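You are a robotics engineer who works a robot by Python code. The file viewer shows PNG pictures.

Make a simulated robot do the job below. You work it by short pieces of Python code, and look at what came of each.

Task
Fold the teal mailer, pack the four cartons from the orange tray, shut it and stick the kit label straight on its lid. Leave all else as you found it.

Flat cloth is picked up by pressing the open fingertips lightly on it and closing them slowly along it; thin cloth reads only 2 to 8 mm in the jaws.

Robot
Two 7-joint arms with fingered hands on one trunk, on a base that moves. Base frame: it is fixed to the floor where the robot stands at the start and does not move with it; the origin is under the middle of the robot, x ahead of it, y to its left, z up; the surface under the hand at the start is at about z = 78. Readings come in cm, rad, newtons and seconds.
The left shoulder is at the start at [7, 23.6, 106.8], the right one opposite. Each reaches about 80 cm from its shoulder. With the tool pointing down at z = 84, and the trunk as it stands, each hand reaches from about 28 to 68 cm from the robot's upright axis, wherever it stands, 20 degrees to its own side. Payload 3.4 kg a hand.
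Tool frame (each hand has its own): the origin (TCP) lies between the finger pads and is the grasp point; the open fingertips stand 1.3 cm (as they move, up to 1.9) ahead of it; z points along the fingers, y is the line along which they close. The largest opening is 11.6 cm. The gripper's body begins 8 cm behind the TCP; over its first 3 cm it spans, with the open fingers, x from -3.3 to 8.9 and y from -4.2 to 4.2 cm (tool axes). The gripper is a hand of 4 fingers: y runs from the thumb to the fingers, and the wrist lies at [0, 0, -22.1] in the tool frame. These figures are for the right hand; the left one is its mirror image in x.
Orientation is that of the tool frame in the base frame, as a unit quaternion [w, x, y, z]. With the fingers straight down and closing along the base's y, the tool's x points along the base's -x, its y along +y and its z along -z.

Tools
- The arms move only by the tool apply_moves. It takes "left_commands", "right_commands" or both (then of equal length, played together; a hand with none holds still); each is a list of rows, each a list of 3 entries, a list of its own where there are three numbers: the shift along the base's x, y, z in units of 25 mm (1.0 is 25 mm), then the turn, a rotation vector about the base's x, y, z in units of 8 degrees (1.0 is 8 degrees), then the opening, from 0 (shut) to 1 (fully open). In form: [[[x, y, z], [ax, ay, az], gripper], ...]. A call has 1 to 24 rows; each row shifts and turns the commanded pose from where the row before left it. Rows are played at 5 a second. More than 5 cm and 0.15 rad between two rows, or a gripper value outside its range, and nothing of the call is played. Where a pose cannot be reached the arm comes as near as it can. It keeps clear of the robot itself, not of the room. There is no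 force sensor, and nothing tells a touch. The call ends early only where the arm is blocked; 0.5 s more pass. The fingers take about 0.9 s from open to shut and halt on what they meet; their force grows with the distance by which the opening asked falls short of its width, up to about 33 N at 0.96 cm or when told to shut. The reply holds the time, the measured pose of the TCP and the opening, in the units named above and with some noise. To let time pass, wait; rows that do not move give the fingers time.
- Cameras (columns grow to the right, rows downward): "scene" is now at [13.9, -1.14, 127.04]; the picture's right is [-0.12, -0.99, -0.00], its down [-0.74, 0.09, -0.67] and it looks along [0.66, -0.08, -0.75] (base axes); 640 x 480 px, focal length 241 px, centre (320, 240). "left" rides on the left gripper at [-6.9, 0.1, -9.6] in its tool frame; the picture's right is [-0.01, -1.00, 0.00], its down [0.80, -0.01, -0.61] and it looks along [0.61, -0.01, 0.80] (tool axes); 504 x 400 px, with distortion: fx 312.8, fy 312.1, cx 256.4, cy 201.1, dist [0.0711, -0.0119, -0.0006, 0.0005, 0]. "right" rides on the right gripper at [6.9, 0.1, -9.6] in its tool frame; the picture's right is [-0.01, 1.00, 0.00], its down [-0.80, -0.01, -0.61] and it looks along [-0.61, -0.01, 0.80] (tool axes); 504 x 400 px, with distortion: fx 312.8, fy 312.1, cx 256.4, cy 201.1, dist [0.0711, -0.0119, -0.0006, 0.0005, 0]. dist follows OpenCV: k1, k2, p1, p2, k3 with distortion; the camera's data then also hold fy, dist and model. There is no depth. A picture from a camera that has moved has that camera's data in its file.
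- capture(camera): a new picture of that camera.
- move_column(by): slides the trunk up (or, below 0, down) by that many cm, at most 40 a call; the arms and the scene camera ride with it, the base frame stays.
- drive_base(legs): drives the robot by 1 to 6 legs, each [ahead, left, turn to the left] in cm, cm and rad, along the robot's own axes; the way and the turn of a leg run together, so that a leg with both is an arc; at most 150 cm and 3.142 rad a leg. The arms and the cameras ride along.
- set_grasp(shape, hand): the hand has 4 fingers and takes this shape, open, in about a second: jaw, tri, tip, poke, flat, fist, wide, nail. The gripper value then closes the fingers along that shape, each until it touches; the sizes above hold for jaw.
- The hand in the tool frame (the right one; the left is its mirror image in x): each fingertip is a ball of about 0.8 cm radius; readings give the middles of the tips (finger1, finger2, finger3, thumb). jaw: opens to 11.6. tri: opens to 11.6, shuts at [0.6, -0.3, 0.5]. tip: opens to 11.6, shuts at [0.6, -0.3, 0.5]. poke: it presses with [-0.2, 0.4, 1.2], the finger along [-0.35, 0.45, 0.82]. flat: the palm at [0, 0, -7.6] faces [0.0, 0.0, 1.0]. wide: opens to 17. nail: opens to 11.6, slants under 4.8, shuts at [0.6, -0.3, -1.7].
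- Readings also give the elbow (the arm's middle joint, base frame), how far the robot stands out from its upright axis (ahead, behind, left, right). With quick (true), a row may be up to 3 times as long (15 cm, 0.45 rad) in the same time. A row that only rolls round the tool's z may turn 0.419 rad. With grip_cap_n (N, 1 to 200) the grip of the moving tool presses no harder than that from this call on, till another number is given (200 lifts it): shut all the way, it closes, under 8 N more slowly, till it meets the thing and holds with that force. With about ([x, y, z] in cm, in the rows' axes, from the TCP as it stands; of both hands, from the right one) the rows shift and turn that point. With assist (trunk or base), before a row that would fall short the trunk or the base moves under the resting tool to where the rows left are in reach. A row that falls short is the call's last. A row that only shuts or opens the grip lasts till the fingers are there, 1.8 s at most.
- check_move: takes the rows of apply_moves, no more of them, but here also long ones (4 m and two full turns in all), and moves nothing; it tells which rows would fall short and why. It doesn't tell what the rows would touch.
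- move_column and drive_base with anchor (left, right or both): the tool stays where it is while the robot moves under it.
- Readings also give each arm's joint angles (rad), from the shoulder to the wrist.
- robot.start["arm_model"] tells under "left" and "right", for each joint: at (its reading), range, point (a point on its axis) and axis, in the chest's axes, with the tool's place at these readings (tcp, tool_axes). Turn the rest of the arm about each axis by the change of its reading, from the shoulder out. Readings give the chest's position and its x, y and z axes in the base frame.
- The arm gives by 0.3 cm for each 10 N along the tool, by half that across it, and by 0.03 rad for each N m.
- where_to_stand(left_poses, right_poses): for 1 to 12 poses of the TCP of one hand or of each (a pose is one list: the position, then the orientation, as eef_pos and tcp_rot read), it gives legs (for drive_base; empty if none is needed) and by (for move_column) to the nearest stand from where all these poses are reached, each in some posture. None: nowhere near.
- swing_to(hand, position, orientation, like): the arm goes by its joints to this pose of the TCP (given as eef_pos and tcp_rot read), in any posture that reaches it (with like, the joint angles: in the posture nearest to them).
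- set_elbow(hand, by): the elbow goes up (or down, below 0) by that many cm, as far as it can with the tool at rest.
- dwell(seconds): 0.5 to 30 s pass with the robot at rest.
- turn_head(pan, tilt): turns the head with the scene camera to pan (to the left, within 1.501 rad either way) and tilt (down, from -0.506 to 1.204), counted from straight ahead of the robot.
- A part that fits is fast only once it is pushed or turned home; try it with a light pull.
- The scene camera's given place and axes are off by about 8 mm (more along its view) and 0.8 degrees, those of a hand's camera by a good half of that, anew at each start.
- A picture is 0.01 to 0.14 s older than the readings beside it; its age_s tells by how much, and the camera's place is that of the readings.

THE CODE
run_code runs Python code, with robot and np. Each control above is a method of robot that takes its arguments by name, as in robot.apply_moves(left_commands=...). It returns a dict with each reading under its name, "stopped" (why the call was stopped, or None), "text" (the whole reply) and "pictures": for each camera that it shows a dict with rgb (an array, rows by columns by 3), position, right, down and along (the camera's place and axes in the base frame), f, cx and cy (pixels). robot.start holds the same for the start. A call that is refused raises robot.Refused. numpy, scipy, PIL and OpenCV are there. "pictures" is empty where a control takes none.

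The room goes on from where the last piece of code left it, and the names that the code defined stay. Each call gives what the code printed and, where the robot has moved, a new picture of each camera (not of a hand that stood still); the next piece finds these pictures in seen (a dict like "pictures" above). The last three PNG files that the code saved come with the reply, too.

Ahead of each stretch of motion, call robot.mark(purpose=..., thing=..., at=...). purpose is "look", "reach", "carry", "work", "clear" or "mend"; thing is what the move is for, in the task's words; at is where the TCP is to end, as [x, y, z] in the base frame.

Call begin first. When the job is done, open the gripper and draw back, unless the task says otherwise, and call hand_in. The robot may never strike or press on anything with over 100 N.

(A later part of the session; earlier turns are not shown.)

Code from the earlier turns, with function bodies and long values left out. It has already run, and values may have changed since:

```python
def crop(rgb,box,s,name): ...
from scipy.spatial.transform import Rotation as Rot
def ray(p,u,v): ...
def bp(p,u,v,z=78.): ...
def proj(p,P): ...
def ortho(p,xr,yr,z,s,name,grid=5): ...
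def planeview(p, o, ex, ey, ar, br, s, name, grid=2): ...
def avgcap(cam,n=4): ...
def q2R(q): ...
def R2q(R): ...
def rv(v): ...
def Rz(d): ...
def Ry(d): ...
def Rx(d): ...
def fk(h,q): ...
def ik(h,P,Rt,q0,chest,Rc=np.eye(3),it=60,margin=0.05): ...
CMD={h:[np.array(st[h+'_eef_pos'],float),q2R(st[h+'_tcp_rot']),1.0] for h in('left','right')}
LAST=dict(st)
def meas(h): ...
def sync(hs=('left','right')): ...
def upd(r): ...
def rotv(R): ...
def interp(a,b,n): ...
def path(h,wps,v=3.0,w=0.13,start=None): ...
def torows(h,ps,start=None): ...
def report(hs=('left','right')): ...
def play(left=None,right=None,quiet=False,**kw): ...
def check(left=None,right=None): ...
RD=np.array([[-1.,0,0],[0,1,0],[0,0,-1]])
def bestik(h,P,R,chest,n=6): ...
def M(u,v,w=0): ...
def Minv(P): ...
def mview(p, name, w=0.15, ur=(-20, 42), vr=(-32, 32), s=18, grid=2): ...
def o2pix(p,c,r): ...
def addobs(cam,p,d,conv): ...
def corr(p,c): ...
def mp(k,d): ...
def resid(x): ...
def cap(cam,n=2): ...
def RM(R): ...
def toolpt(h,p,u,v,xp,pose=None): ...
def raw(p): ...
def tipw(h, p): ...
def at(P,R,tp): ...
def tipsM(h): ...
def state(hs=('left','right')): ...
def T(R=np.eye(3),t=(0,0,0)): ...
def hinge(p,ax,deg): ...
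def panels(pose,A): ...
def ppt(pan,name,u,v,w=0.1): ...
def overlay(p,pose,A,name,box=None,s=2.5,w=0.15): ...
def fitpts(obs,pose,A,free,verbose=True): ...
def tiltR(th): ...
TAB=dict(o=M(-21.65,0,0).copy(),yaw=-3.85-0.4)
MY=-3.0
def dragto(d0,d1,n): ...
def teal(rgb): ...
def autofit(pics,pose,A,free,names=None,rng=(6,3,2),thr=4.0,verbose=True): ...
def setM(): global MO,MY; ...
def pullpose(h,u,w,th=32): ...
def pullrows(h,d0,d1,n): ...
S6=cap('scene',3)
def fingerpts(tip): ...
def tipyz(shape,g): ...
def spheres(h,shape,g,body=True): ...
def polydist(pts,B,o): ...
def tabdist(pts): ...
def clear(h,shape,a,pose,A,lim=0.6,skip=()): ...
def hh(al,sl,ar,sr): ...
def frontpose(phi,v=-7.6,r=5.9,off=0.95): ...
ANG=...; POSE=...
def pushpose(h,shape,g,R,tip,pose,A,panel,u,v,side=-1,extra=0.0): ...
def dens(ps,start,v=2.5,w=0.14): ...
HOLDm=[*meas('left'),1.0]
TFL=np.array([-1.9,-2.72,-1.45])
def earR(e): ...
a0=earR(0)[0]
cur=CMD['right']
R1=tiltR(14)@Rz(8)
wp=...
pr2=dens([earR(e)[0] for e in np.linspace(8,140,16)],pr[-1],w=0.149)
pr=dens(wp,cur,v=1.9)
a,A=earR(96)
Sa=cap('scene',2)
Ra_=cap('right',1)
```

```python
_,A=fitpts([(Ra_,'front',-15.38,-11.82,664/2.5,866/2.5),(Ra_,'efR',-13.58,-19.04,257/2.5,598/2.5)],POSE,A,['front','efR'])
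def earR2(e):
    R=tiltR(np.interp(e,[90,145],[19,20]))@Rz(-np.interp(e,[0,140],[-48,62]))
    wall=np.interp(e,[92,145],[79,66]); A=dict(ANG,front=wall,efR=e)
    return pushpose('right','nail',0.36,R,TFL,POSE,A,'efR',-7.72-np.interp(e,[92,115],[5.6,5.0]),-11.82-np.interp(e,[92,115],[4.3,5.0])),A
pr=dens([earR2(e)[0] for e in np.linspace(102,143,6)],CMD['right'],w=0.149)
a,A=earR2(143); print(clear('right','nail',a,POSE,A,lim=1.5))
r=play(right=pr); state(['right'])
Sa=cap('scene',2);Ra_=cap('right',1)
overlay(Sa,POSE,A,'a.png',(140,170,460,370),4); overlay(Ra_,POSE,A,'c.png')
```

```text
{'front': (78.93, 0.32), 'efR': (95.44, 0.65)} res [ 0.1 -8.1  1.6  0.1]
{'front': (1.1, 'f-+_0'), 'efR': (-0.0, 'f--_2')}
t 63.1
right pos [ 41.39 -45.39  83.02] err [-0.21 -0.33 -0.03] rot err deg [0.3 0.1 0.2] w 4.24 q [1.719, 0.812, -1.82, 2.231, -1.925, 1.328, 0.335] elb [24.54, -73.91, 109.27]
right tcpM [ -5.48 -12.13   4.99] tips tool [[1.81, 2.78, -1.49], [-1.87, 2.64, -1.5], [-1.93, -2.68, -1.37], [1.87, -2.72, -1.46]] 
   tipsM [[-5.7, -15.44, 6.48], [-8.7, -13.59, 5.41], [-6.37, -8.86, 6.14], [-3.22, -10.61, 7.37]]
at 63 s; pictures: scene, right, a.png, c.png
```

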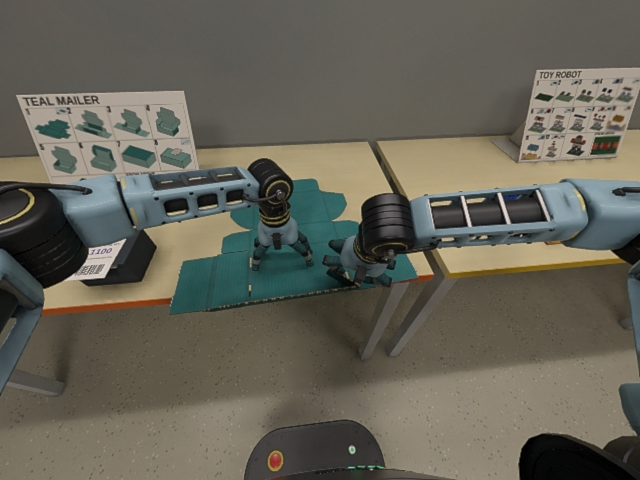

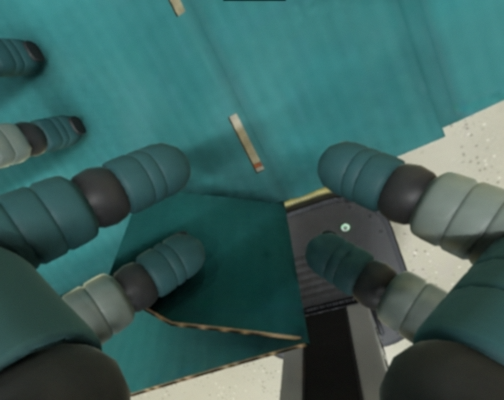

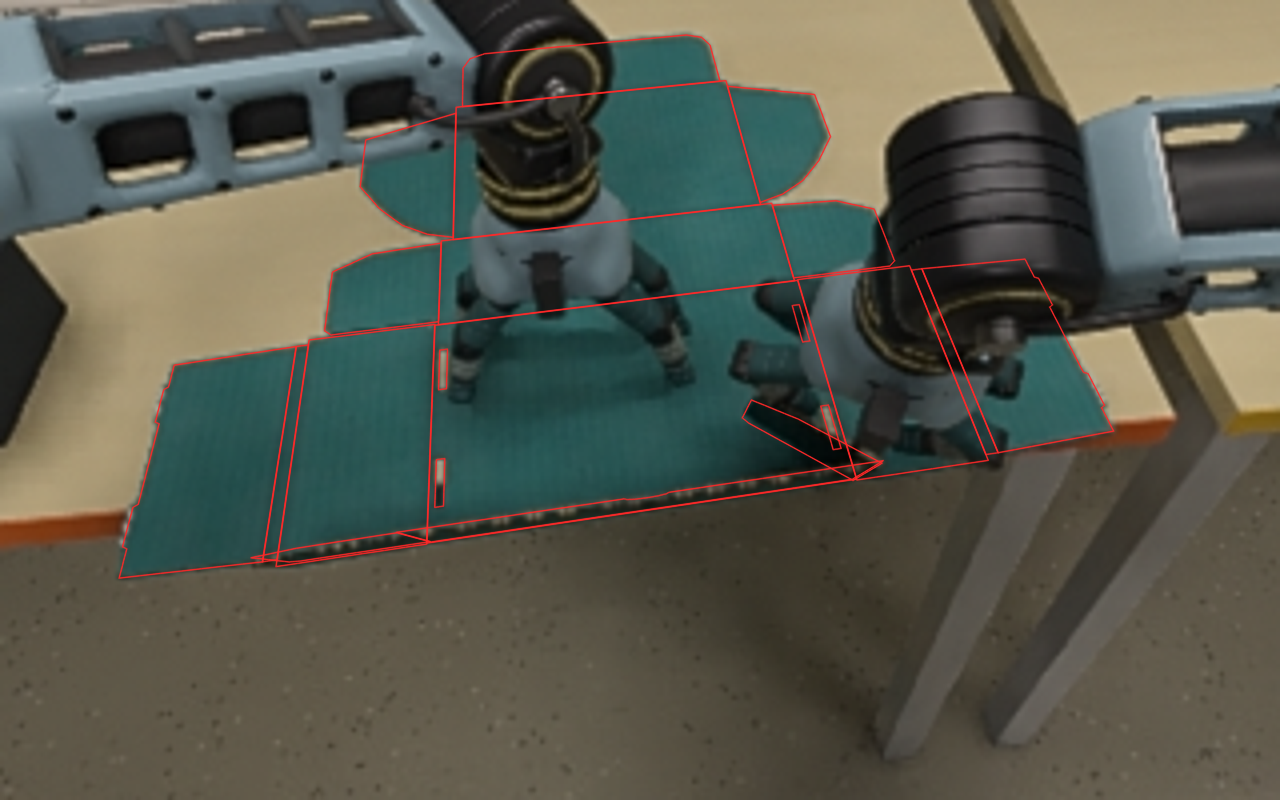

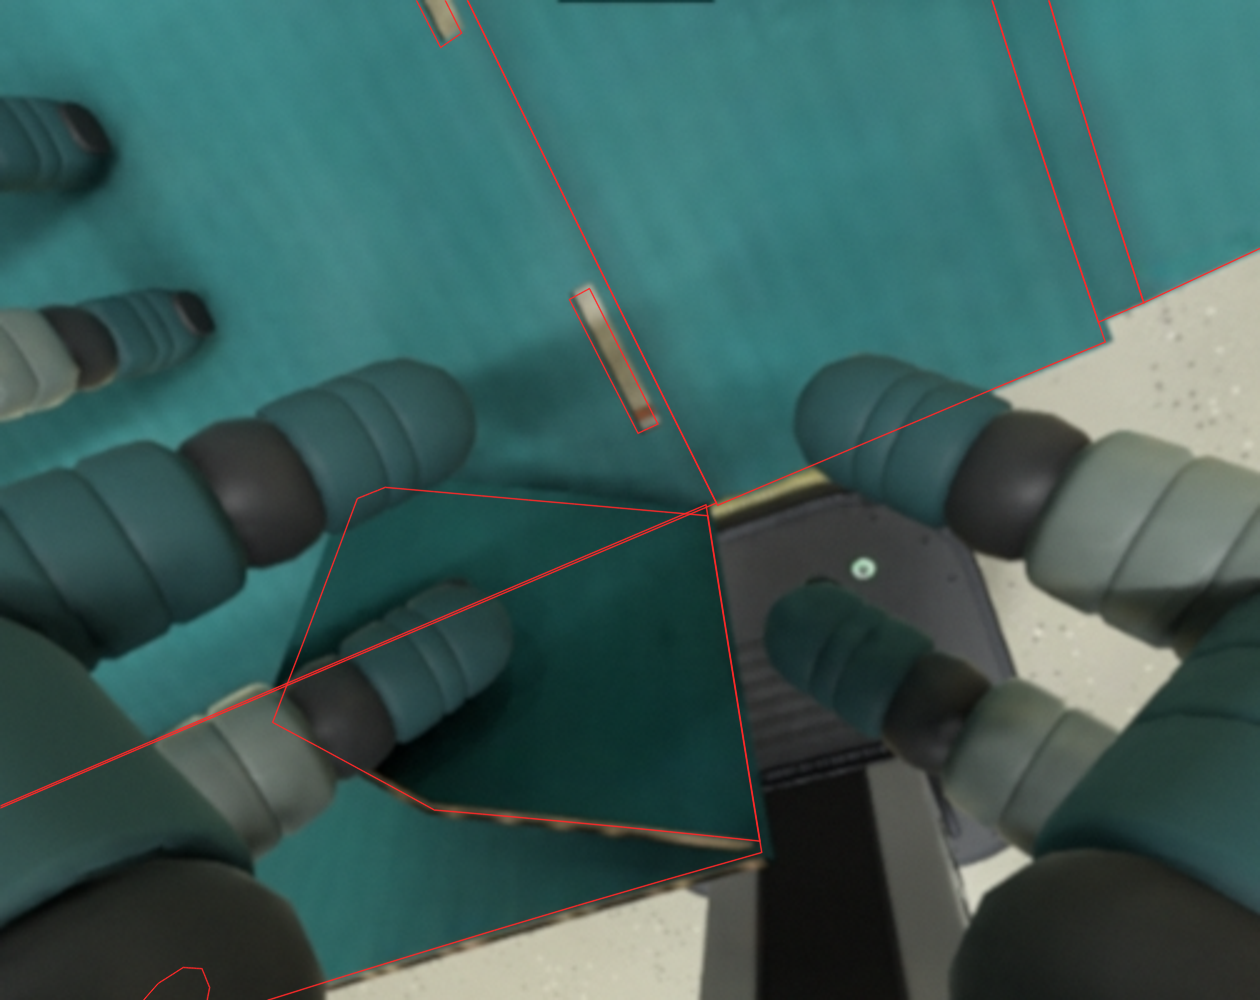

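```python
def earR3(e):
    R=tiltR(20)@Rz(-np.interp(e,[143,170],[62,84]))
    wall=np.interp(e,[143,170],[65.5,63]); A=dict(ANG,front=wall,efR=e)
    return pushpose('right','nail',0.36,R,TFL,POSE,A,'efR',-7.72-5.0,-11.82-5.0),A
pr=dens([earR3(e)[0] for e in np.linspace(151,167,3)],CMD['right'],w=0.149)
a,A=earR3(167); print(clear('right','nail',a,POSE,A,lim=1.5),hh(HOLDm,'jaw',a,'nail'))
r=play(right=pr); state(['right'])
Sa=cap('scene',2);Ra_=cap('right',1)
overlay(Sa,POSE,A,'a.png',(140,170,460,370),4); overlay(Ra_,POSE,A,'c.png')
```

```text
{'front': (0.52, 'f-+_0'), 'efR': (0.01, 'f--_1')} (5.5, 'f+-_5', 'f+-_3')
t 64.4
right pos [ 40.4  -43.63  82.8 ] err [-0.21 -0.24  0.15] rot err deg [ 0.2  0.1 -0.1] w 4.24 q [1.731, 0.747, -1.84, 2.244, -1.93, 1.333, 0.079] elb [25.34, -72.37, 109.76]
right tcpM [ -6.47 -10.37   4.77] tips tool [[1.81, 2.78, -1.49], [-1.87, 2.64, -1.5], [-1.93, -2.68, -1.37], [1.87, -2.72, -1.46]] 
   tipsM [[-5.68, -13.39, 6.63], [-9.09, -12.71, 5.41], [-8.36, -7.44, 5.55], [-4.85, -7.96, 6.92]]
at 64 s; pictures: scene, right, a.png, c.png
```

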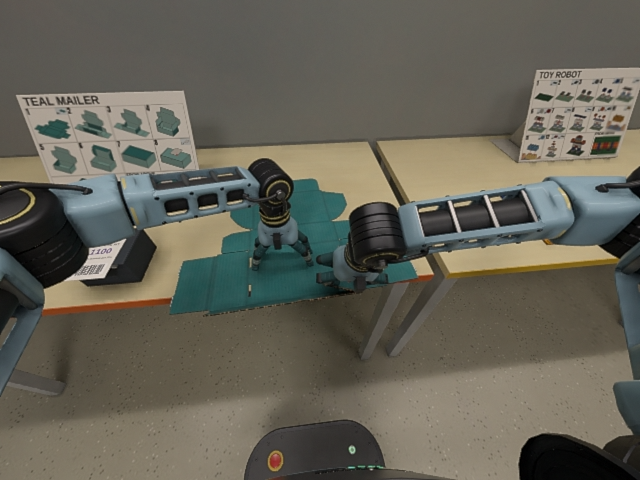

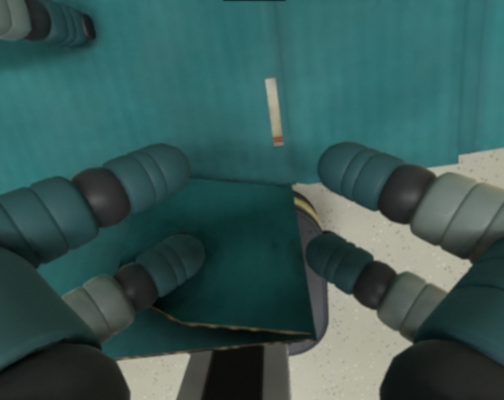

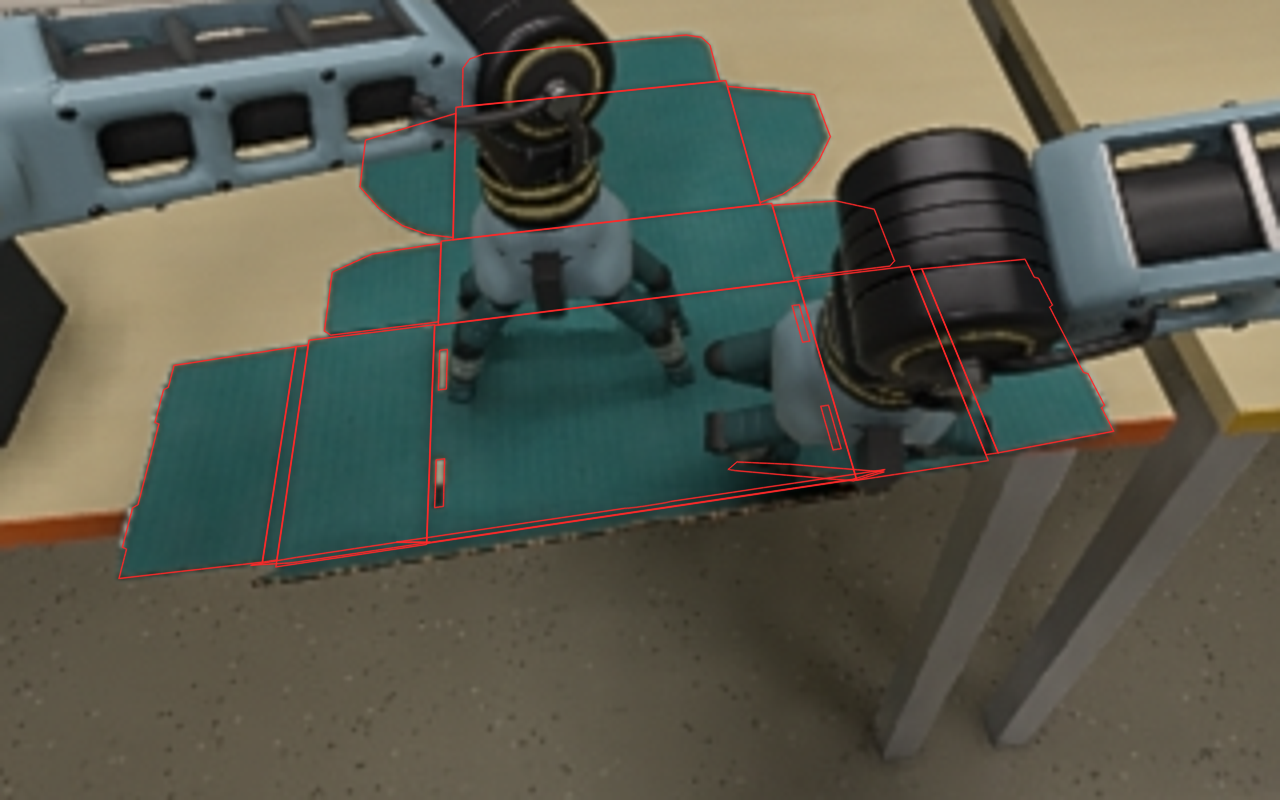

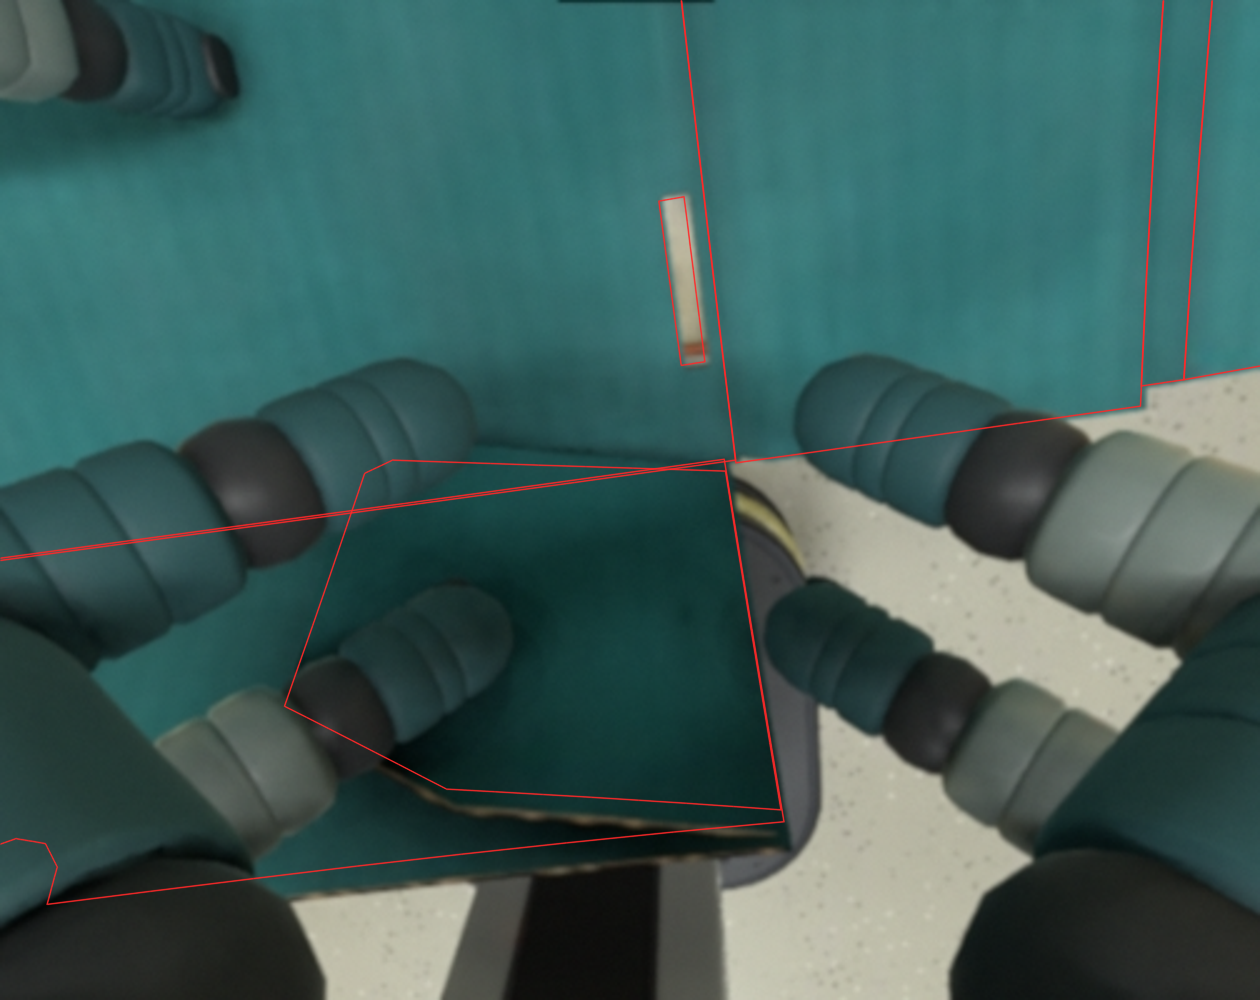

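```python
_,A=fitpts([(Ra_,'front',-15.38,-11.82,788/2.5,852/2.5),(Ra_,'efR',-14.88,-16.5,452/2.5,808/2.5),(Sa,'efL',-13.58,19.04,140+257/4-.4,170+580/4-.4)],POSE,A,['front','efR'])
ANG['efR']=81; ANG['front']=70.5
def tipped(pose,tau):
    ax=Rz(TAB['yaw'])@np.array([0,-1.,0]); H=hinge(TAB['o'],ax,tau); B=H@T(Rz(pose[3]),pose[:3])
    e=Rot.from_matrix(B[:3,:3]).as_euler('ZYX',degrees=True); return np.r_[B[:3,3],e]
def toolR(z,x):
    z=np.array(z,float);z/=np.linalg.norm(z);x=np.array(x,float);x=x-z*(x@z);x/=np.linalg.norm(x); return np.c_[x,np.cross(z,x),z]
def dirv(yaw,pitch):
    "yaw: from +v toward -u (deg); pitch: below horizontal"
    y,p=np.radians([yaw,pitch]); return np.array([-np.sin(y)*np.cos(p),np.cos(y)*np.cos(p),-np.sin(p)])
PT=tipped(POSE,22); AT=dict(ANG,back=-4,lid=-2); print(PT)
pan=panels(PT,AT); print([Minv(ppt(pan,*a)).round(1) for a in[('back',7.72,-11.8),('back',15.38,-11.8),('ebR',13.58,-19),('dR',22,-17.85),('iR',7.1,-28),('tuck',37.4,0)]])
for pitch in(8,14,20):
  for u in(15,17):
    R=RM(toolR(dirv(0,pitch),[0,0,1])); c,r_,lab=spheres('right','jaw',0); W=c@R.T; z=0.5-(W[:,2]-r_).min()
    a=[M(u,-10,z),R,0]; print(pitch,u,round(z,1),clear('right','jaw',a,PT,AT,lim=0.6))
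```

```text
{'front': (56.62, 1.68), 'efR': (161.9, 4.2)} res [-1.3 -2.8  3.8 -0.  -1.5  0.2]
[ 46.557 -33.255  79.833   0.129 -21.942  -1.639]
[array([  6.7, -11.7,   5.1]), array([ 14. , -11.7,   7.5]), array([ 12.3, -18.9,   7.1]), array([ 20.3, -17.7,   9.4]), array([  6.1, -27.9,   5.3]), array([35.2,  0.1, 13.2])]
8 15 4.1 {'back': (-0.34, 'f+-_3'), 'lid': (0.53, 'f+-_1'), 'ebR': (-1.5, 'palm'), 'table': (0.5, 'box')}
8 17 4.1 {'back': (0.22, 'f+-_4'), 'lid': (0.48, 'f+-_3'), 'ebR': (-0.42, 'f+-_8'), 'dR': (0.33, 'f+-_3'), 'table': (0.5, 'box')}
14 15 3.3 {'back': (-0.02, 'f+-_4'), 'ebR': (-1.44, 'palm'), 'table': (0.5, 'f-+_0')}
14 17 3.3 {'back': (0.54, 'f+-_4'), 'ebR': (-0.29, 'f+-_8'), 'table': (0.5, 'f-+_0')}
20 15 3.3 {'back': (-0.32, 'f+-_4'), 'ebR': (-1.06, 'palm'), 'dR': (0.0, 'f++_9'), 'table': (0.5, 'f-+_0')}
20 17 3.3 {'back': (0.25, 'f+-_5'), 'ebR': (-0.76, 'f+-_8'), 'dR': (-0.28, 'palm'), 'table': (0.5, 'f-+_0')}
at 64 s; pictures: none, as the robot has not moved
```

```python
def wedgeR(roll,yaw,pitch):
    z=dirv(yaw,pitch); return RM(toolR(z,[-np.sin(np.radians(roll)),0,np.cos(np.radians(roll))]))
def contact_solve(h,shape,g,R,P,pose,A,names,n):
    "slide hand along n (toward the panels) until it just touches one of the named panels"
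    c,r,lab=spheres(h,shape,g); pan=panels(pose,A); P=np.array(P,float)-n*8
    for it in range(60):
        W=P+c@R.T; d=min((polydist(W,*pan[k])-r).min() for k in names)
        if d<0.01: break
        P=P+n*d
    return [P,R,g]
PIPU=np.array([1.9,-3.6,-3.6])   # which y side is near depends on the frame; fixed below
print(wedgeR(0,0,12).round(2), spheres('right','jaw',0)[0][5])
def backpose(phi,r,vp,roll,yaw,pitch,names=('back','lid'),lid=0):
    A=dict(ANG,back=phi,lid=lid); R=wedgeR(roll,yaw,pitch); f=np.radians(phi); n=Rz(MY)@np.array([-np.sin(f),0,np.cos(f)])
    c,r_,lab=spheres('right','jaw',0); idx=[i for i,l in enumerate(lab) if l.endswith('_5')]; i=max(idx,key=lambda i:(c[i]@R.T)@n)
    P=M(7.72+r*np.cos(f),vp,0.1+r*np.sin(f))-R@c[i]
    return contact_solve('right','jaw',0,R,P,POSE,A,names,n),A
chest=np.array(LAST['chest position'])+Rz(-3.7)@[7.3,0,0]; Rc=Rz(-3.7)
q=np.array(LAST['right_joint angles'])
KEY=[(35,11,-14,15,0,12,('back','lid','dR')),(50,11,-14,15,0,14,('back','lid','dR')),(65,10.5,-13.5,5,3,16,('back','lid','dR')),(78,8.5,-9,0,8,20,('back','lid')),(90,7.5,-5,0,12,22,('back','lid')),(102,7.2,-3,5,12,25,('back','lid')),(120,7.0,-2,20,5,30,('back','lid')),(140,7.0,-2,35,-8,32,('back','lid')),(155,7,-2,45,-15,32,('back','lid'))]
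for k in KEY:
    a,A=backpose(*k); q,ep,er,pts=ik('right',a[0],a[1],q if k[0]>35 else [1.2,0.7,-1.5,1.0,-1.0,1.2,0],chest,Rc)
    print(k[0],Minv(a[0]).round(1),clear('right','jaw',a,POSE,A,lim=0.8),round(ep,2),q.round(2),'elb',Minv(pts[3]).round(0),'wr',Minv(pts[5]).round(0))
```

```text
[[ 0.    1.    0.  ]
 [ 0.21 -0.    0.98]
 [ 0.98  0.   -0.21]] [ 1.9    3.796 -3.627]
35 [ 24.4 -10.6  -0.2] {'dR': (0.01, 'cam'), 'table': (-3.18, 'f--_5')} 6.85 [ 1.13  0.35 -1.35  0.48 -0.42  1.41  2.56] elb [-10. -25.  19.] wr [ 18. -31.   7.]
50 [ 22.7 -10.7   3.7] {'dR': (0.0, 'cam'), 'table': (0.75, 'f--_0')} 3.91 [ 1.19  0.36 -1.36  0.48 -0.44  1.43  2.62] elb [ -9. -25.  20.] wr [ 19. -31.  10.]
65 [ 17.9 -10.2   6.2] {'dR': (0.0, 'cam')} 0.0 [ 1.23  0.35 -1.41  0.46 -0.45  1.5   2.8 ] elb [-10. -30.  21.] wr [ 19. -32.  12.]
78 [13.9 -5.7  5.2] {'back': (0.29, 'f+-_5'), 'lid': (0.0, 'f+-_5'), 'dR': (0.56, 'f+-_7')} 0.0 [ 1.26  0.49 -1.55  0.89 -0.43  1.29  2.95] elb [-12. -34.  21.] wr [ 17. -26.  13.]
90 [12.  -1.6  4.5] {'back': (-0.0, 'f+-_5'), 'lid': (0.01, 'f+-_5')} 0.0 [ 1.31  0.44 -1.66  0.96 -0.39  1.22  2.95] elb [-11. -33.  22.] wr [ 16. -22.  13.]
102 [9.9 1.9 7.9] {'back': (0.0, 'f--_5'), 'lid': (0.05, 'f+-_5')} 0.0 [ 1.48  0.48 -1.82  1.21 -0.31  1.04  2.95] elb [-10. -34.  26.] wr [ 14. -18.  17.]
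120 [7.5 3.  7.7] {'back': (0.0, 'f--_5'), 'lid': (0.14, 'f+-_5')} 0.0 [ 1.55  0.59 -1.86  1.52 -0.45  0.76  2.87] elb [-12. -36.  28.] wr [  9. -16.  19.]
140 [5.4 2.9 6.8] {'back': (0.0, 'f--_5'), 'lid': (0.18, 'f--_5')} 0.0 [ 1.64  0.71 -1.98  1.83 -0.65  0.39  2.87] elb [-14. -39.  29.] wr [  3. -16.  19.]
155 [3.9 2.9 5.7] {'back': (-0.0, 'f--_5'), 'lid': (0.18, 'f--_5')} 0.0 [ 1.74  0.71 -2.13  1.97 -0.8   0.15  2.88] elb [-14. -39.  31.] wr [ -1. -15.  17.]
at 64 s; pictures: none, as the robot has not moved
```

```python
def forkR(roll,pitch,yaw=0): return RM(Ry(-roll)@toolR(dirv(yaw,pitch),[1,0,0]))
print(forkR(0,20).round(2))
def forkpose(pose,A,g,pitch,m,r=6.3,vt=-11.8,gap=0.0):
    B=panels(pose,A)['back'][0]; y=11.6*g/2+0.8
    R=B[:3,:3]@Ry(m)@toolR(dirv(0,pitch),[1,0,0])
    return [at((B@[7.72+r,vt,0.1-0.93-gap,1])[:3],R,[-1.9,y,0.5]),R,g]
PT=tipped(POSE,13); AT=dict(ANG,back=-4,lid=-2)
for g,pitch,vt in[(0.47,20,-12),(0.47,14,-12),(0.35,14,-12),(0.35,10,-12),(0.35,18,-12),(0.3,14,-11.8),(0.47,24,-12),(0.4,18,-12.3)]:
    a=forkpose(PT,AT,g,pitch,0,vt=vt); c,r_,lab=spheres('right','jaw',g); W=a[0]+c@a[1].T; pan=panels(PT,AT)
    d=np.minimum(polydist(W,*pan['ebR']),polydist(W,*pan['dR']))-r_
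    print(g,pitch,vt,Minv(a[0]).round(1),[(lab[i],round(d[i],2)) for i in np.argsort(d)[:4]],round((tabdist(W)-r_).min(),1))
```

```text
[[ 1.   -0.    0.  ]
 [-0.   -0.34  0.94]
 [ 0.   -0.94 -0.34]]
0.47 20 -12 [ 15.1 -11.2   6.9] [('f-+_6', np.float64(-0.88)), ('f-+_7', np.float64(-0.53)), ('f++_3', np.float64(-0.14)), ('f++_2', np.float64(-0.12))] 2.2
0.47 14 -12 [ 15.  -11.6   7. ] [('f-+_7', np.float64(-0.95)), ('f-+_8', np.float64(-0.38)), ('f-+_6', np.float64(-0.28)), ('f++_0', np.float64(-0.07))] 1.7
0.35 14 -12 [ 15.2 -11.7   6.3] [('f-+_8', np.float64(-0.67)), ('f-+_7', np.float64(-0.44)), ('f++_0', np.float64(-0.07)), ('f-+_9', np.float64(0.02))] 1.2
0.35 10 -12 [ 15.2 -11.9   6.3] [('f-+_8', np.float64(-0.44)), ('f-+_9', np.float64(-0.12)), ('f++_0', np.float64(-0.07)), ('f-+_7', np.float64(0.0))] 0.9
0.35 18 -12 [ 15.2 -11.5   6.3] [('f-+_7', np.float64(-0.88)), ('f-+_8', np.float64(-0.45)), ('f-+_6', np.float64(-0.19)), ('f++_0', np.float64(-0.07))] 1.6
0.3 14 -11.8 [ 15.2 -11.6   6. ] [('f-+_8', np.float64(-0.68)), ('f-+_7', np.float64(-0.24)), ('f-+_9', np.float64(-0.23)), ('f++_0', np.float64(-0.07))] 1.1
0.47 24 -12 [ 15.1 -11.    6.8] [('f-+_6', np.float64(-0.91)), ('f-+_5', np.float64(-0.47)), ('f-+_4', np.float64(-0.37)), ('f++_3', np.float64(-0.36))] 2.3
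0.4 18 -12.3 [ 15.1 -11.7   6.5] [('f-+_7', np.float64(-0.88)), ('f-+_6', np.float64(-0.39)), ('f-+_8', np.float64(-0.19)), ('f++_0', np.float64(-0.07))] 1.8
at 64 s; pictures: none, as the robot has not moved
```

```python
cur=CMD['right']
w1=[cur[0]+Rz(MY)@[2.6,-2.2,0.9],cur[1],0.36]
w2=[M(-1.5,-17,8.0),RM(toolR(dirv(-20,62),[1,0,0])),0.36]
w3=[M(7.9,-23.5,9.8),forkR(10,10),0.6]
pr=dens([w1,w2,w3],cur,v=2.0)
print(len(pr),[ (k,c) for k,c in enumerate(clear('right','nail',a,POSE,ANG,lim=0.3) for a in pr) if c]); check(right=pr)
q=np.array(LAST['right_joint angles']); ch=np.array(LAST['chest position'])
for a in pr: q,ep,er,pts=ik('right',a[0],a[1],q,ch,Rc)
print(q,Minv(pts[3]),Minv(pts[5]))
for uv in[(502,198),(555,208),(590,190),(600,232),(570,240),(550,196)]: print(Minv(bp(S6,*uv,z=79)).round(0),end=' ')
```

```text
13 [(3, {'efR': (-0.33, 'f--_0')})]
right 13 rows: every row is in reach
right fingertips at the last pose, as now bent (base frame): [[56.8, -58.9, 85.9], [53.1, -59.0, 85.2], [52.2, -57.9, 90.5], [55.9, -57.9, 91.1]]
[ 1.232  0.65  -1.419  0.533 -0.296  1.676 -2.028] [-21.039 -37.056  21.512] [  7.223 -45.313  13.587]
[ 16. -67.   1.] [  9. -80.   1.] [ 16. -99.   1.] [ -2. -84.   1.] [ -3. -74.   1.] [ 15. -83.   1.]
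at 64 s; pictures: scene
```

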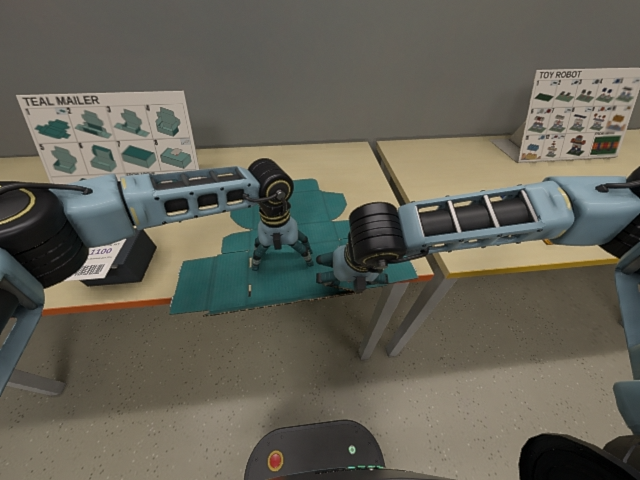

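```python
def forkpose2(pose,A,g,roll,yaw,pitch,r=6.3,vt=-11.6,gap=0.0):
    B=panels(pose,A)['back'][0]; y=11.6*g/2+0.8; R=forkR(roll,pitch,yaw)
    return [at((B@[7.72+r,vt,0.1-0.93-gap,1])[:3],R,[-1.9,y,0.5]),R,g]
q0=q.copy()
for spec in [[(12,.35,10,0,10),(30,.35,24,0,10),(50,.4,38,0,10),(75,.45,54,0,10),(100,.5,68,0,10)],[(12,.35,10,0,10),(30,.35,24,0,10),(50,.45,36,0,10),(75,.55,48,0,10),(100,.65,60,0,10)],[(100,.45,70,0,5),(100,.5,60,0,5),(100,.5,60,5,10),(100,.6,60,-5,10)]]:
    q=q0.copy()
    for phi,g,roll,yaw,pitch in spec:
        A=dict(ANG,back=phi); a=forkpose2(POSE,A,g,roll,yaw,pitch); q,ep,er,pts=ik('right',a[0],a[1],q,chest,Rc)
        c,r_,lab=spheres('right','jaw',g); W=a[0]+c@a[1].T; pan=panels(POSE,A); d=np.minimum(polydist(W,*pan['ebR']),polydist(W,*pan['dR']))-r_
        print(phi,g,roll,Minv(a[0]).round(1),[(lab[i],round(float(d[i]),2)) for i in np.argsort(d)[:4]],'tab',round((tabdist(W)-r_).min(),1),round(ep,2),q.round(2),Minv(pts[3]).round(0),Minv(pts[5]).round(0))
    print()
```

```text
12 0.35 10 [ 15.4 -11.6   3.7] [('f-+_8', -0.53), ('f-+_9', -0.42), ('f-+_7', -0.0), ('f-+_0', 0.05)] tab -1.8 0.0 [ 1.11  0.56 -1.43  0.78 -0.3   1.33 -2.07] [-14. -35.  18.] [ 15. -33.   7.]
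30 0.35 24 [ 14.2 -11.6   5.8] [('f-+_8', -0.52), ('f-+_9', -0.37), ('f-+_7', -0.0), ('f-+_0', 0.05)] tab 0.2 0.0 [ 1.08  0.71 -1.38  1.05 -0.31  1.19 -2.25] [-16. -39.  19.] [ 13. -33.   9.]
50 0.4 38 [ 12.  -11.6   8. ] [('f-+_8', -0.63), ('f-+_7', -0.22), ('f-+_9', -0.19), ('f-+_0', 0.05)] tab 2.4 0.0 [ 1.03  0.85 -1.32  1.29 -0.32  1.07 -2.44] [-19. -42.  19.] [ 10. -33.  11.]
75 0.45 54 [  8.6 -11.5   9.5] [('f-+_8', -0.54), ('f-+_7', -0.43), ('f-+_0', 0.05), ('f-+_9', 0.12)] tab 4.4 0.0 [ 0.93  0.99 -1.23  1.54 -0.31  0.96 -2.72] [-22. -44.  19.] [  5. -33.  12.]
100 0.5 68 [  4.8 -11.4   9.6] [('f-+_7', -0.57), ('f-+_8', -0.29), ('f-+_6', -0.03), ('f-+_0', 0.05)] tab 5.2 0.0 [ 0.67  1.07 -1.    1.72 -0.36  0.9  -2.95] [-26. -45.  18.] [  1. -33.  11.]

12 0.35 10 [ 15.4 -11.6   3.7] [('f-+_8', -0.53), ('f-+_9', -0.42), ('f-+_7', -0.0), ('f-+_0', 0.05)] tab -1.8 0.0 [ 1.11  0.56 -1.43  0.78 -0.3   1.33 -2.07] [-14. -35.  18.] [ 15. -33.   7.]
30 0.35 24 [ 14.2 -11.6   5.8] [('f-+_8', -0.52), ('f-+_9', -0.37), ('f-+_7', -0.0), ('f-+_0', 0.05)] tab 0.2 0.0 [ 1.08  0.71 -1.38  1.05 -0.31  1.19 -2.25] [-16. -39.  19.] [ 13. -33.   9.]
50 0.45 36 [ 12.  -11.5   8.2] [('f-+_8', -0.64), ('f-+_7', -0.44), ('f-+_9', 0.0), ('f-+_0', 0.05)] tab 2.5 0.0 [ 1.04  0.85 -1.32  1.3  -0.32  1.07 -2.4 ] [-19. -42.  19.] [ 10. -33.  11.]
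75 0.55 48 [  8.5 -11.4  10. ] [('f-+_7', -0.74), ('f-+_6', -0.22), ('f-+_8', -0.21), ('f-+_0', 0.05)] tab 4.5 0.0 [ 0.97  0.99 -1.26  1.55 -0.31  0.96 -2.59] [-22. -44.  20.] [  6. -33.  13.]
100 0.65 60 [  4.5 -11.3  10.4] [('f-+_6', -0.57), ('f-+_7', -0.46), ('f-+_5', -0.03), ('f-+_4', -0.02)] tab 5.4 0.0 [ 0.84  1.12 -1.19  1.75 -0.27  0.87 -2.85] [-25. -46.  20.] [  1. -33.  12.]

100 0.45 70 [  5.  -11.8   9.4] [('f-+_8', -0.31), ('f-+_9', -0.06), ('f-+_0', 0.05), ('f-+_7', 0.08)] tab 4.8 0.0 [ 0.62  0.98 -0.91  1.6  -0.43  1.06 -2.95] [-25. -44.  16.] [  3. -34.  10.]
100 0.5 60 [  5.3 -11.8  10. ] [('f-+_8', -0.31), ('f-+_7', -0.13), ('f-+_0', 0.05), ('f-+_1', 0.18)] tab 4.8 0.0 [ 0.68  0.99 -0.95  1.6  -0.42  1.06 -2.77] [-25. -44.  17.] [  4. -34.  11.]
100 0.5 60 [  5.3 -11.3  10. ] [('f-+_7', -0.03), ('f-+_0', 0.05), ('f-+_1', 0.16), ('f-+_6', 0.26)] tab 5.4 0.0 [ 0.74  1.04 -0.99  1.7  -0.52  0.96 -2.65] [-25. -45.  18.] [  3. -33.  14.]
100 0.6 60 [  4.7 -11.5  10.2] [('f-+_7', -0.87), ('f-+_6', -0.71), ('f-+_5', -0.13), ('f-+_4', -0.1)] tab 4.9 0.0 [ 0.57  1.06 -0.9   1.74 -0.34  0.89 -2.84] [-27. -45.  17.] [  0. -33.  11.]
at 64 s; pictures: none, as the robot has not moved
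```

```python
w1=[cur[0]+Rz(MY)@[2.6,-2.6,1.0],cur[1],0.36]
w2=[M(-1.5,-17.5,8.8),RM(toolR(dirv(-20,62),[1,0,0])),0.36]
w3=[M(7.6,-23.5,9.8),forkR(10,10),0.6]
pr=dens([w1,w2,w3],cur,v=2.0)
robot.mark(purpose='reach',thing='back wall of the teal mailer',at=[float(v) for v in M(14.9,-23.5,9.8)])
r=play(right=pr)
r=upd(robot.set_grasp(shape='jaw',hand='right')); CMD['right'][2]=1.0
c0=np.array(LAST['chest position'])
r=upd(robot.drive_base(legs=[[7.3,0,0]],anchor='left')); print(r['stopped'],LAST['robot x, y, heading'],np.array(LAST['chest position'])-c0)
report(); state()
S7=cap('scene',3); R7=cap('right',2)
POSE,ANG=autofit([S7],POSE,ANG,['x','y','yaw'],names=['iL','iR','oL','tuck','dL','ebL','ebR','dR']); POSE[:2]-=[0.1,0.05]
overlay(S7,POSE,ANG,'a.png',(140,170,460,390),4); overlay(R7,POSE,ANG,'c.png')
```

```text
t 67.6
right pos [ 54.22 -56.95  87.83] err [-0.21 -0.14  0.  ] rot err deg [ 0.3 -0.1 -0. ] w 6.96 q [1.211, 0.726, -1.393, 0.661, -0.3, 1.628, -2.014] elb [24.6, -71.81, 99.44]
None [6.62, -31.19, -0.064] [ 7.43 -0.47 -0.14]
left pos [ 50.16 -29.97  79.4 ] err [ 0.32 -0.22  0.87] rot err deg [-0.  -0.1  0. ] w 11.51 q [1.66, 0.407, -1.827, 1.749, -1.532, 1.337, -0.251] elb [41.85, -1.23, 108.38]
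right pos [ 61.8  -57.54  87.74] err [ 7.37 -0.73 -0.09] rot err deg [0.2 0.1 0.1] w 11.54 q [1.213, 0.726, -1.393, 0.663, -0.304, 1.628, -2.012] elb [31.91, -72.26, 99.54]
left tcpM [3.24 3.32 1.37] tips tool [[-1.83, 6.6, 0.49], [1.89, 6.62, 0.45], [1.89, -6.6, 0.34], [-1.87, -6.62, 0.4]] 
   tipsM [[5.52, 9.78, 0.88], [1.81, 10.06, 0.92], [0.9, -3.13, 1.03], [4.65, -3.41, 0.97]]
right tcpM [ 14.97 -24.21   9.71] tips tool [[1.82, 6.58, 0.47], [-1.91, 6.69, 0.5], [-1.88, -6.59, 0.49], [1.89, -6.6, 0.38]] 
   tipsM [[17.9, -24.86, 3.56], [14.25, -24.85, 2.8], [12.01, -22.61, 15.7], [15.72, -22.72, 16.38]]
123 pts {'x': (46.99, 0.05), 'y': (-33.26, 0.06), 'yaw': (-0.23, 0.12)} med 0.25
at 71 s; pictures: scene, right, a.png, c.png
```

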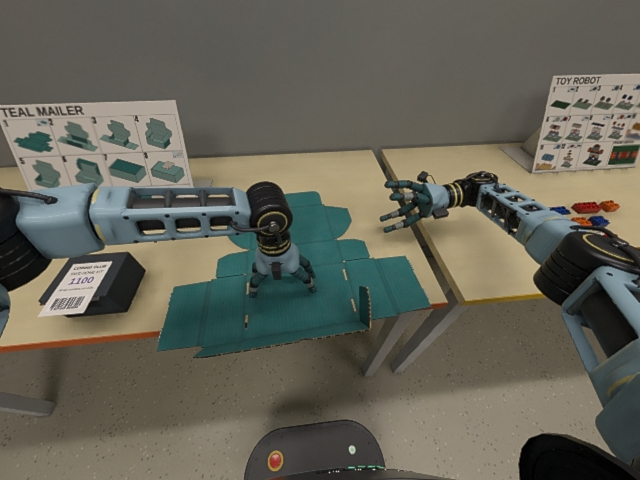

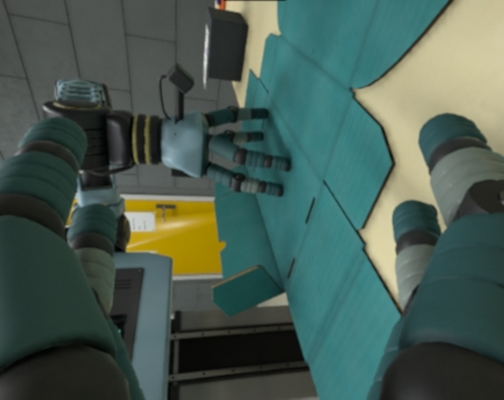

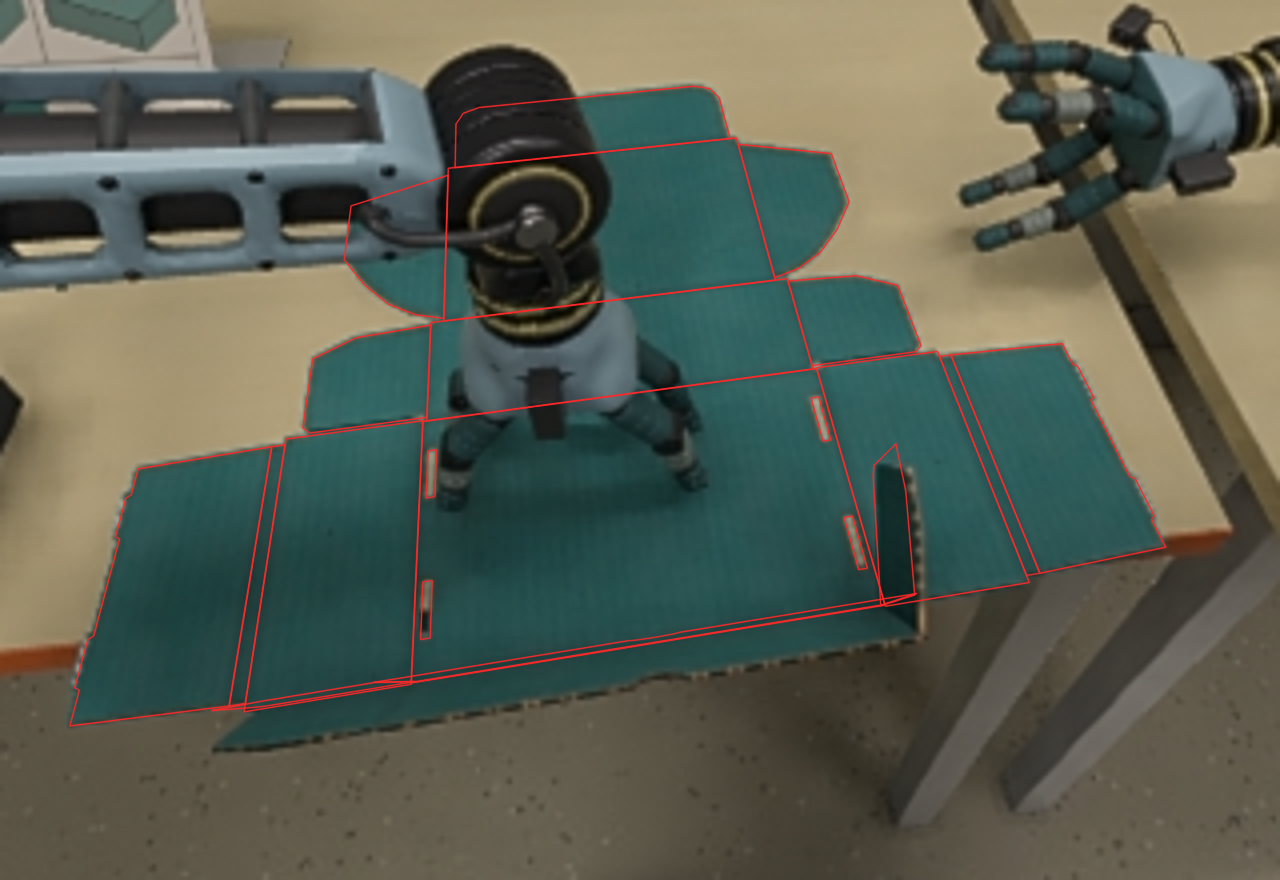

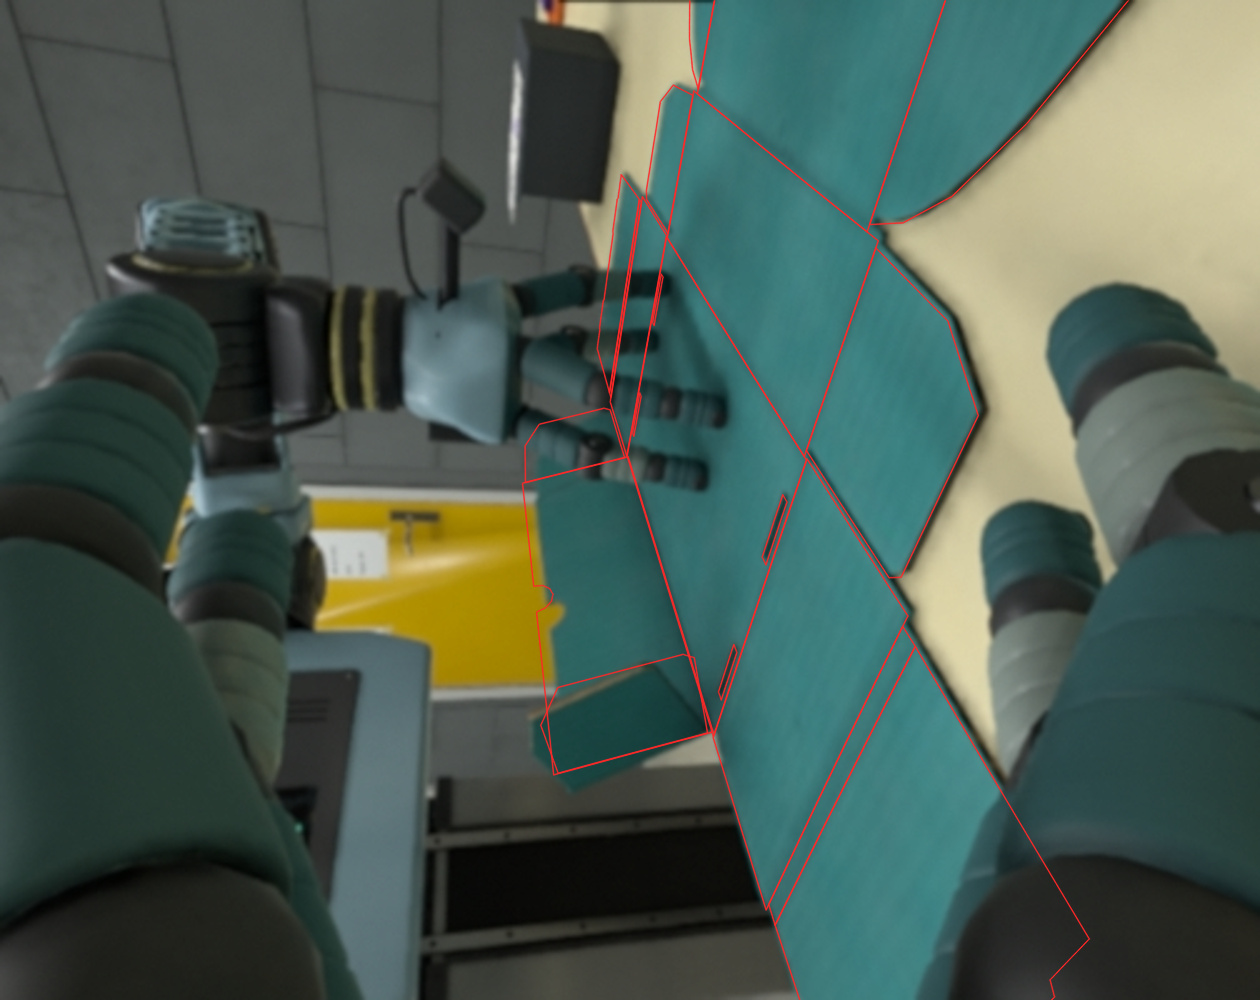

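```python
_,ANG=fitpts([(R7,'front',-15.38,-11.82,572/2.5,790/2.5),(R7,'efR',-13.58,-19.04,532/2.5,717/2.5),(S7,'efL',-13.58,19.04,140+217/4-.4,170+748/4-.4),(S7,'front',-15.38,-11.82,140+922/4-.4,170+640/4-.4),(S7,'efR',-13.58,-19.04,140+910/4-.4,170+468/4-.4)],POSE,ANG,['front','efR']); setM()
CMD['left'][0]=CMD['left'][0]+[0.2,0,0]
P,R=meas('right'); CMD['right'][0]=P+[0.15,0.15,0]
LT=np.array([1.9,6.6,0.45])
Rt=RM(Rx(-2.2)@Ry(-20)@RD)
print((Rt@LT-Rt@(LT*[1,-1,1])).round(2))
def Lp(u,w,R=Rt,v=10.0): return [at(M(u,v,w),R,LT),R,1.0]
pl=dens([[CMD['left'][0]+[-0.4,0,1.9],CMD['left'][1],1.0],Lp(-6.6,2.0)],CMD['left'],v=1.5)+[Lp(-6.65,w) for w in(1.4,1.0,0.7,0.45,0.2)]
PT=tipped(POSE,15); AT=dict(ANG,back=-4,lid=-2)
a=forkpose(PT,AT,0.35,10,0,vt=-21.0,gap=0.7)
pr=dens([a],CMD['right'],v=0.5)
print(len(pl),len(pr),clear('left','jaw',pl[-1],PT,AT,lim=1),clear('left','jaw',pl[-4],POSE,ANG,lim=1),clear('right','jaw',pr[-1],PT,AT,lim=1.5),Minv(a[0]))
check(left=pl,right=pr)
```

```text
{'front': (57.03, 0.92), 'efR': (82.04, 1.12)} res [-2.5  1.6 -1.   0.4 -1.3 -0.5  0.7 -0.9 -0.4  0.2]
[ 0.05 13.19 -0.51]
13 9 {'base': (-0.21, 'f++_0'), 'front': (0.49, 'f++_0'), 'table': (0.63, 'f-+_0')} {'base': (-0.06, 'f++_0'), 'front': (0.47, 'f++_0')} {'table': (1.06, 'f-+_5')} [ 15.033 -20.934   6.493]
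left 13 rows: every row is in reach
left fingertips at the last pose, as now bent (base frame): [[44.1, -23.5, 80.2], [40.5, -23.5, 79.0], [40.4, -36.7, 79.5], [44.0, -36.7, 80.8]]
right 9 rows: every row is in reach
right fingertips at the last pose, as now bent (base frame): [[64.7, -55.2, 78.5], [60.9, -55.1, 77.8], [58.5, -52.6, 90.5], [62.2, -52.7, 91.2]]
at 71 s; pictures: scene
```

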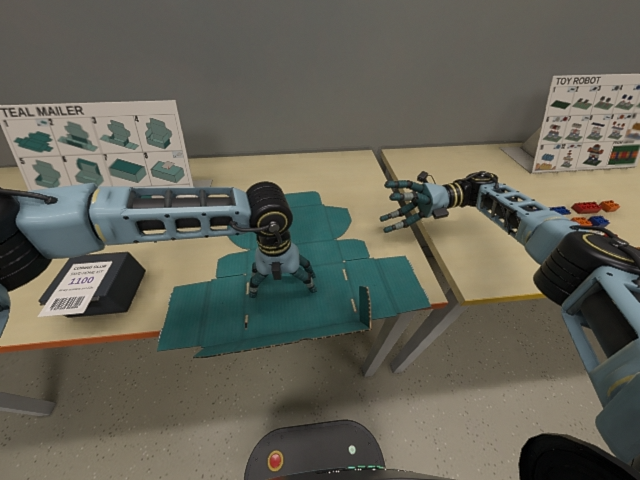

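```python
def resync(hs=('left','right'),verbose=True):
    for h in hs:
        r=robot.check_move(**{h+'_commands':[[[0,0,0],[0,0,0],CMD[h][2]]]}); F=np.array([v for k,v in r.items() if 'fingertips at the last' in k][0])
        d=(F-(CMD[h][0]+np.array(LAST[h+'_fingertips'])@CMD[h][1].T)); CMD[h][0]=CMD[h][0]+d.mean(0)
        if verbose: print('resync',h,d.mean(0).round(2),'spread',np.abs(d-d.mean(0)).max().round(2))
resync()
pl=dens([[CMD['left'][0]+[-0.4,0,1.2],CMD['left'][1],1.0],Lp(-6.6,2.0)],CMD['left'],v=1.5)+[Lp(-6.65,w) for w in(1.4,1.0,0.7,0.45,0.2)]
pr=dens([a],CMD['right'],v=0.35)
for k,b in enumerate(pr): b[2]=float(np.interp(k,[-1,3],[1,0.35]))
robot.mark(purpose='work',thing='teal mailer: tip its back up over the table edge',at=[float(v) for v in pl[-1][0]])
r=play(left=pl,right=pr); state()
S7=cap('scene',2); R7=cap('right',2)
overlay(S7,PT,AT,'a.png',(140,150,460,390),4); overlay(R7,PT,AT,'c.png')
```

```text
resync left [ 0.21 -0.2   0.77] spread 0.06
resync right [-0.3  -0.06  0.11] spread 0.06
t 75.0
left pos [ 41.66 -29.86  79.63] err [-0.22 -0.01  0.07] rot err deg [ 0.4 -0.3  0.1] w 11.58 q [1.735, 0.41, -1.923, 2.3, -1.997, 1.372, 0.463] elb [41.43, -1.16, 110.13]
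right pos [ 61.79 -54.39  84.54] err [-0.05 -0.08  0.02] rot err deg [ 0.3  0.2 -0.3] w 4.02 q [1.148, 0.716, -1.389, 0.752, -0.319, 1.508, -2.054] elb [31.83, -72.3, 98.07]
left tcpM [-5.24  3.43  1.6 ] tips tool [[-1.83, 6.6, 0.49], [1.92, 6.69, 0.55], [1.92, -6.74, 0.46], [-1.79, -6.6, 0.48]] 
   tipsM [[-3.37, 10.04, 1.56], [-6.87, 10.08, 0.2], [-6.87, -3.34, 0.72], [-3.38, -3.15, 1.98]]
right tcpM [ 14.99 -21.02   6.51] tips tool [[1.94, 2.74, 0.48], [-1.91, 2.81, 0.47], [-1.89, -2.79, 0.53], [1.88, -2.8, 0.46]] 
   tipsM [[17.41, -21.07, 4.14], [13.64, -21.07, 3.36], [12.64, -19.96, 8.76], [16.34, -20.05, 9.48]]
at 75 s; pictures: scene, right, left, a.png, c.png
```

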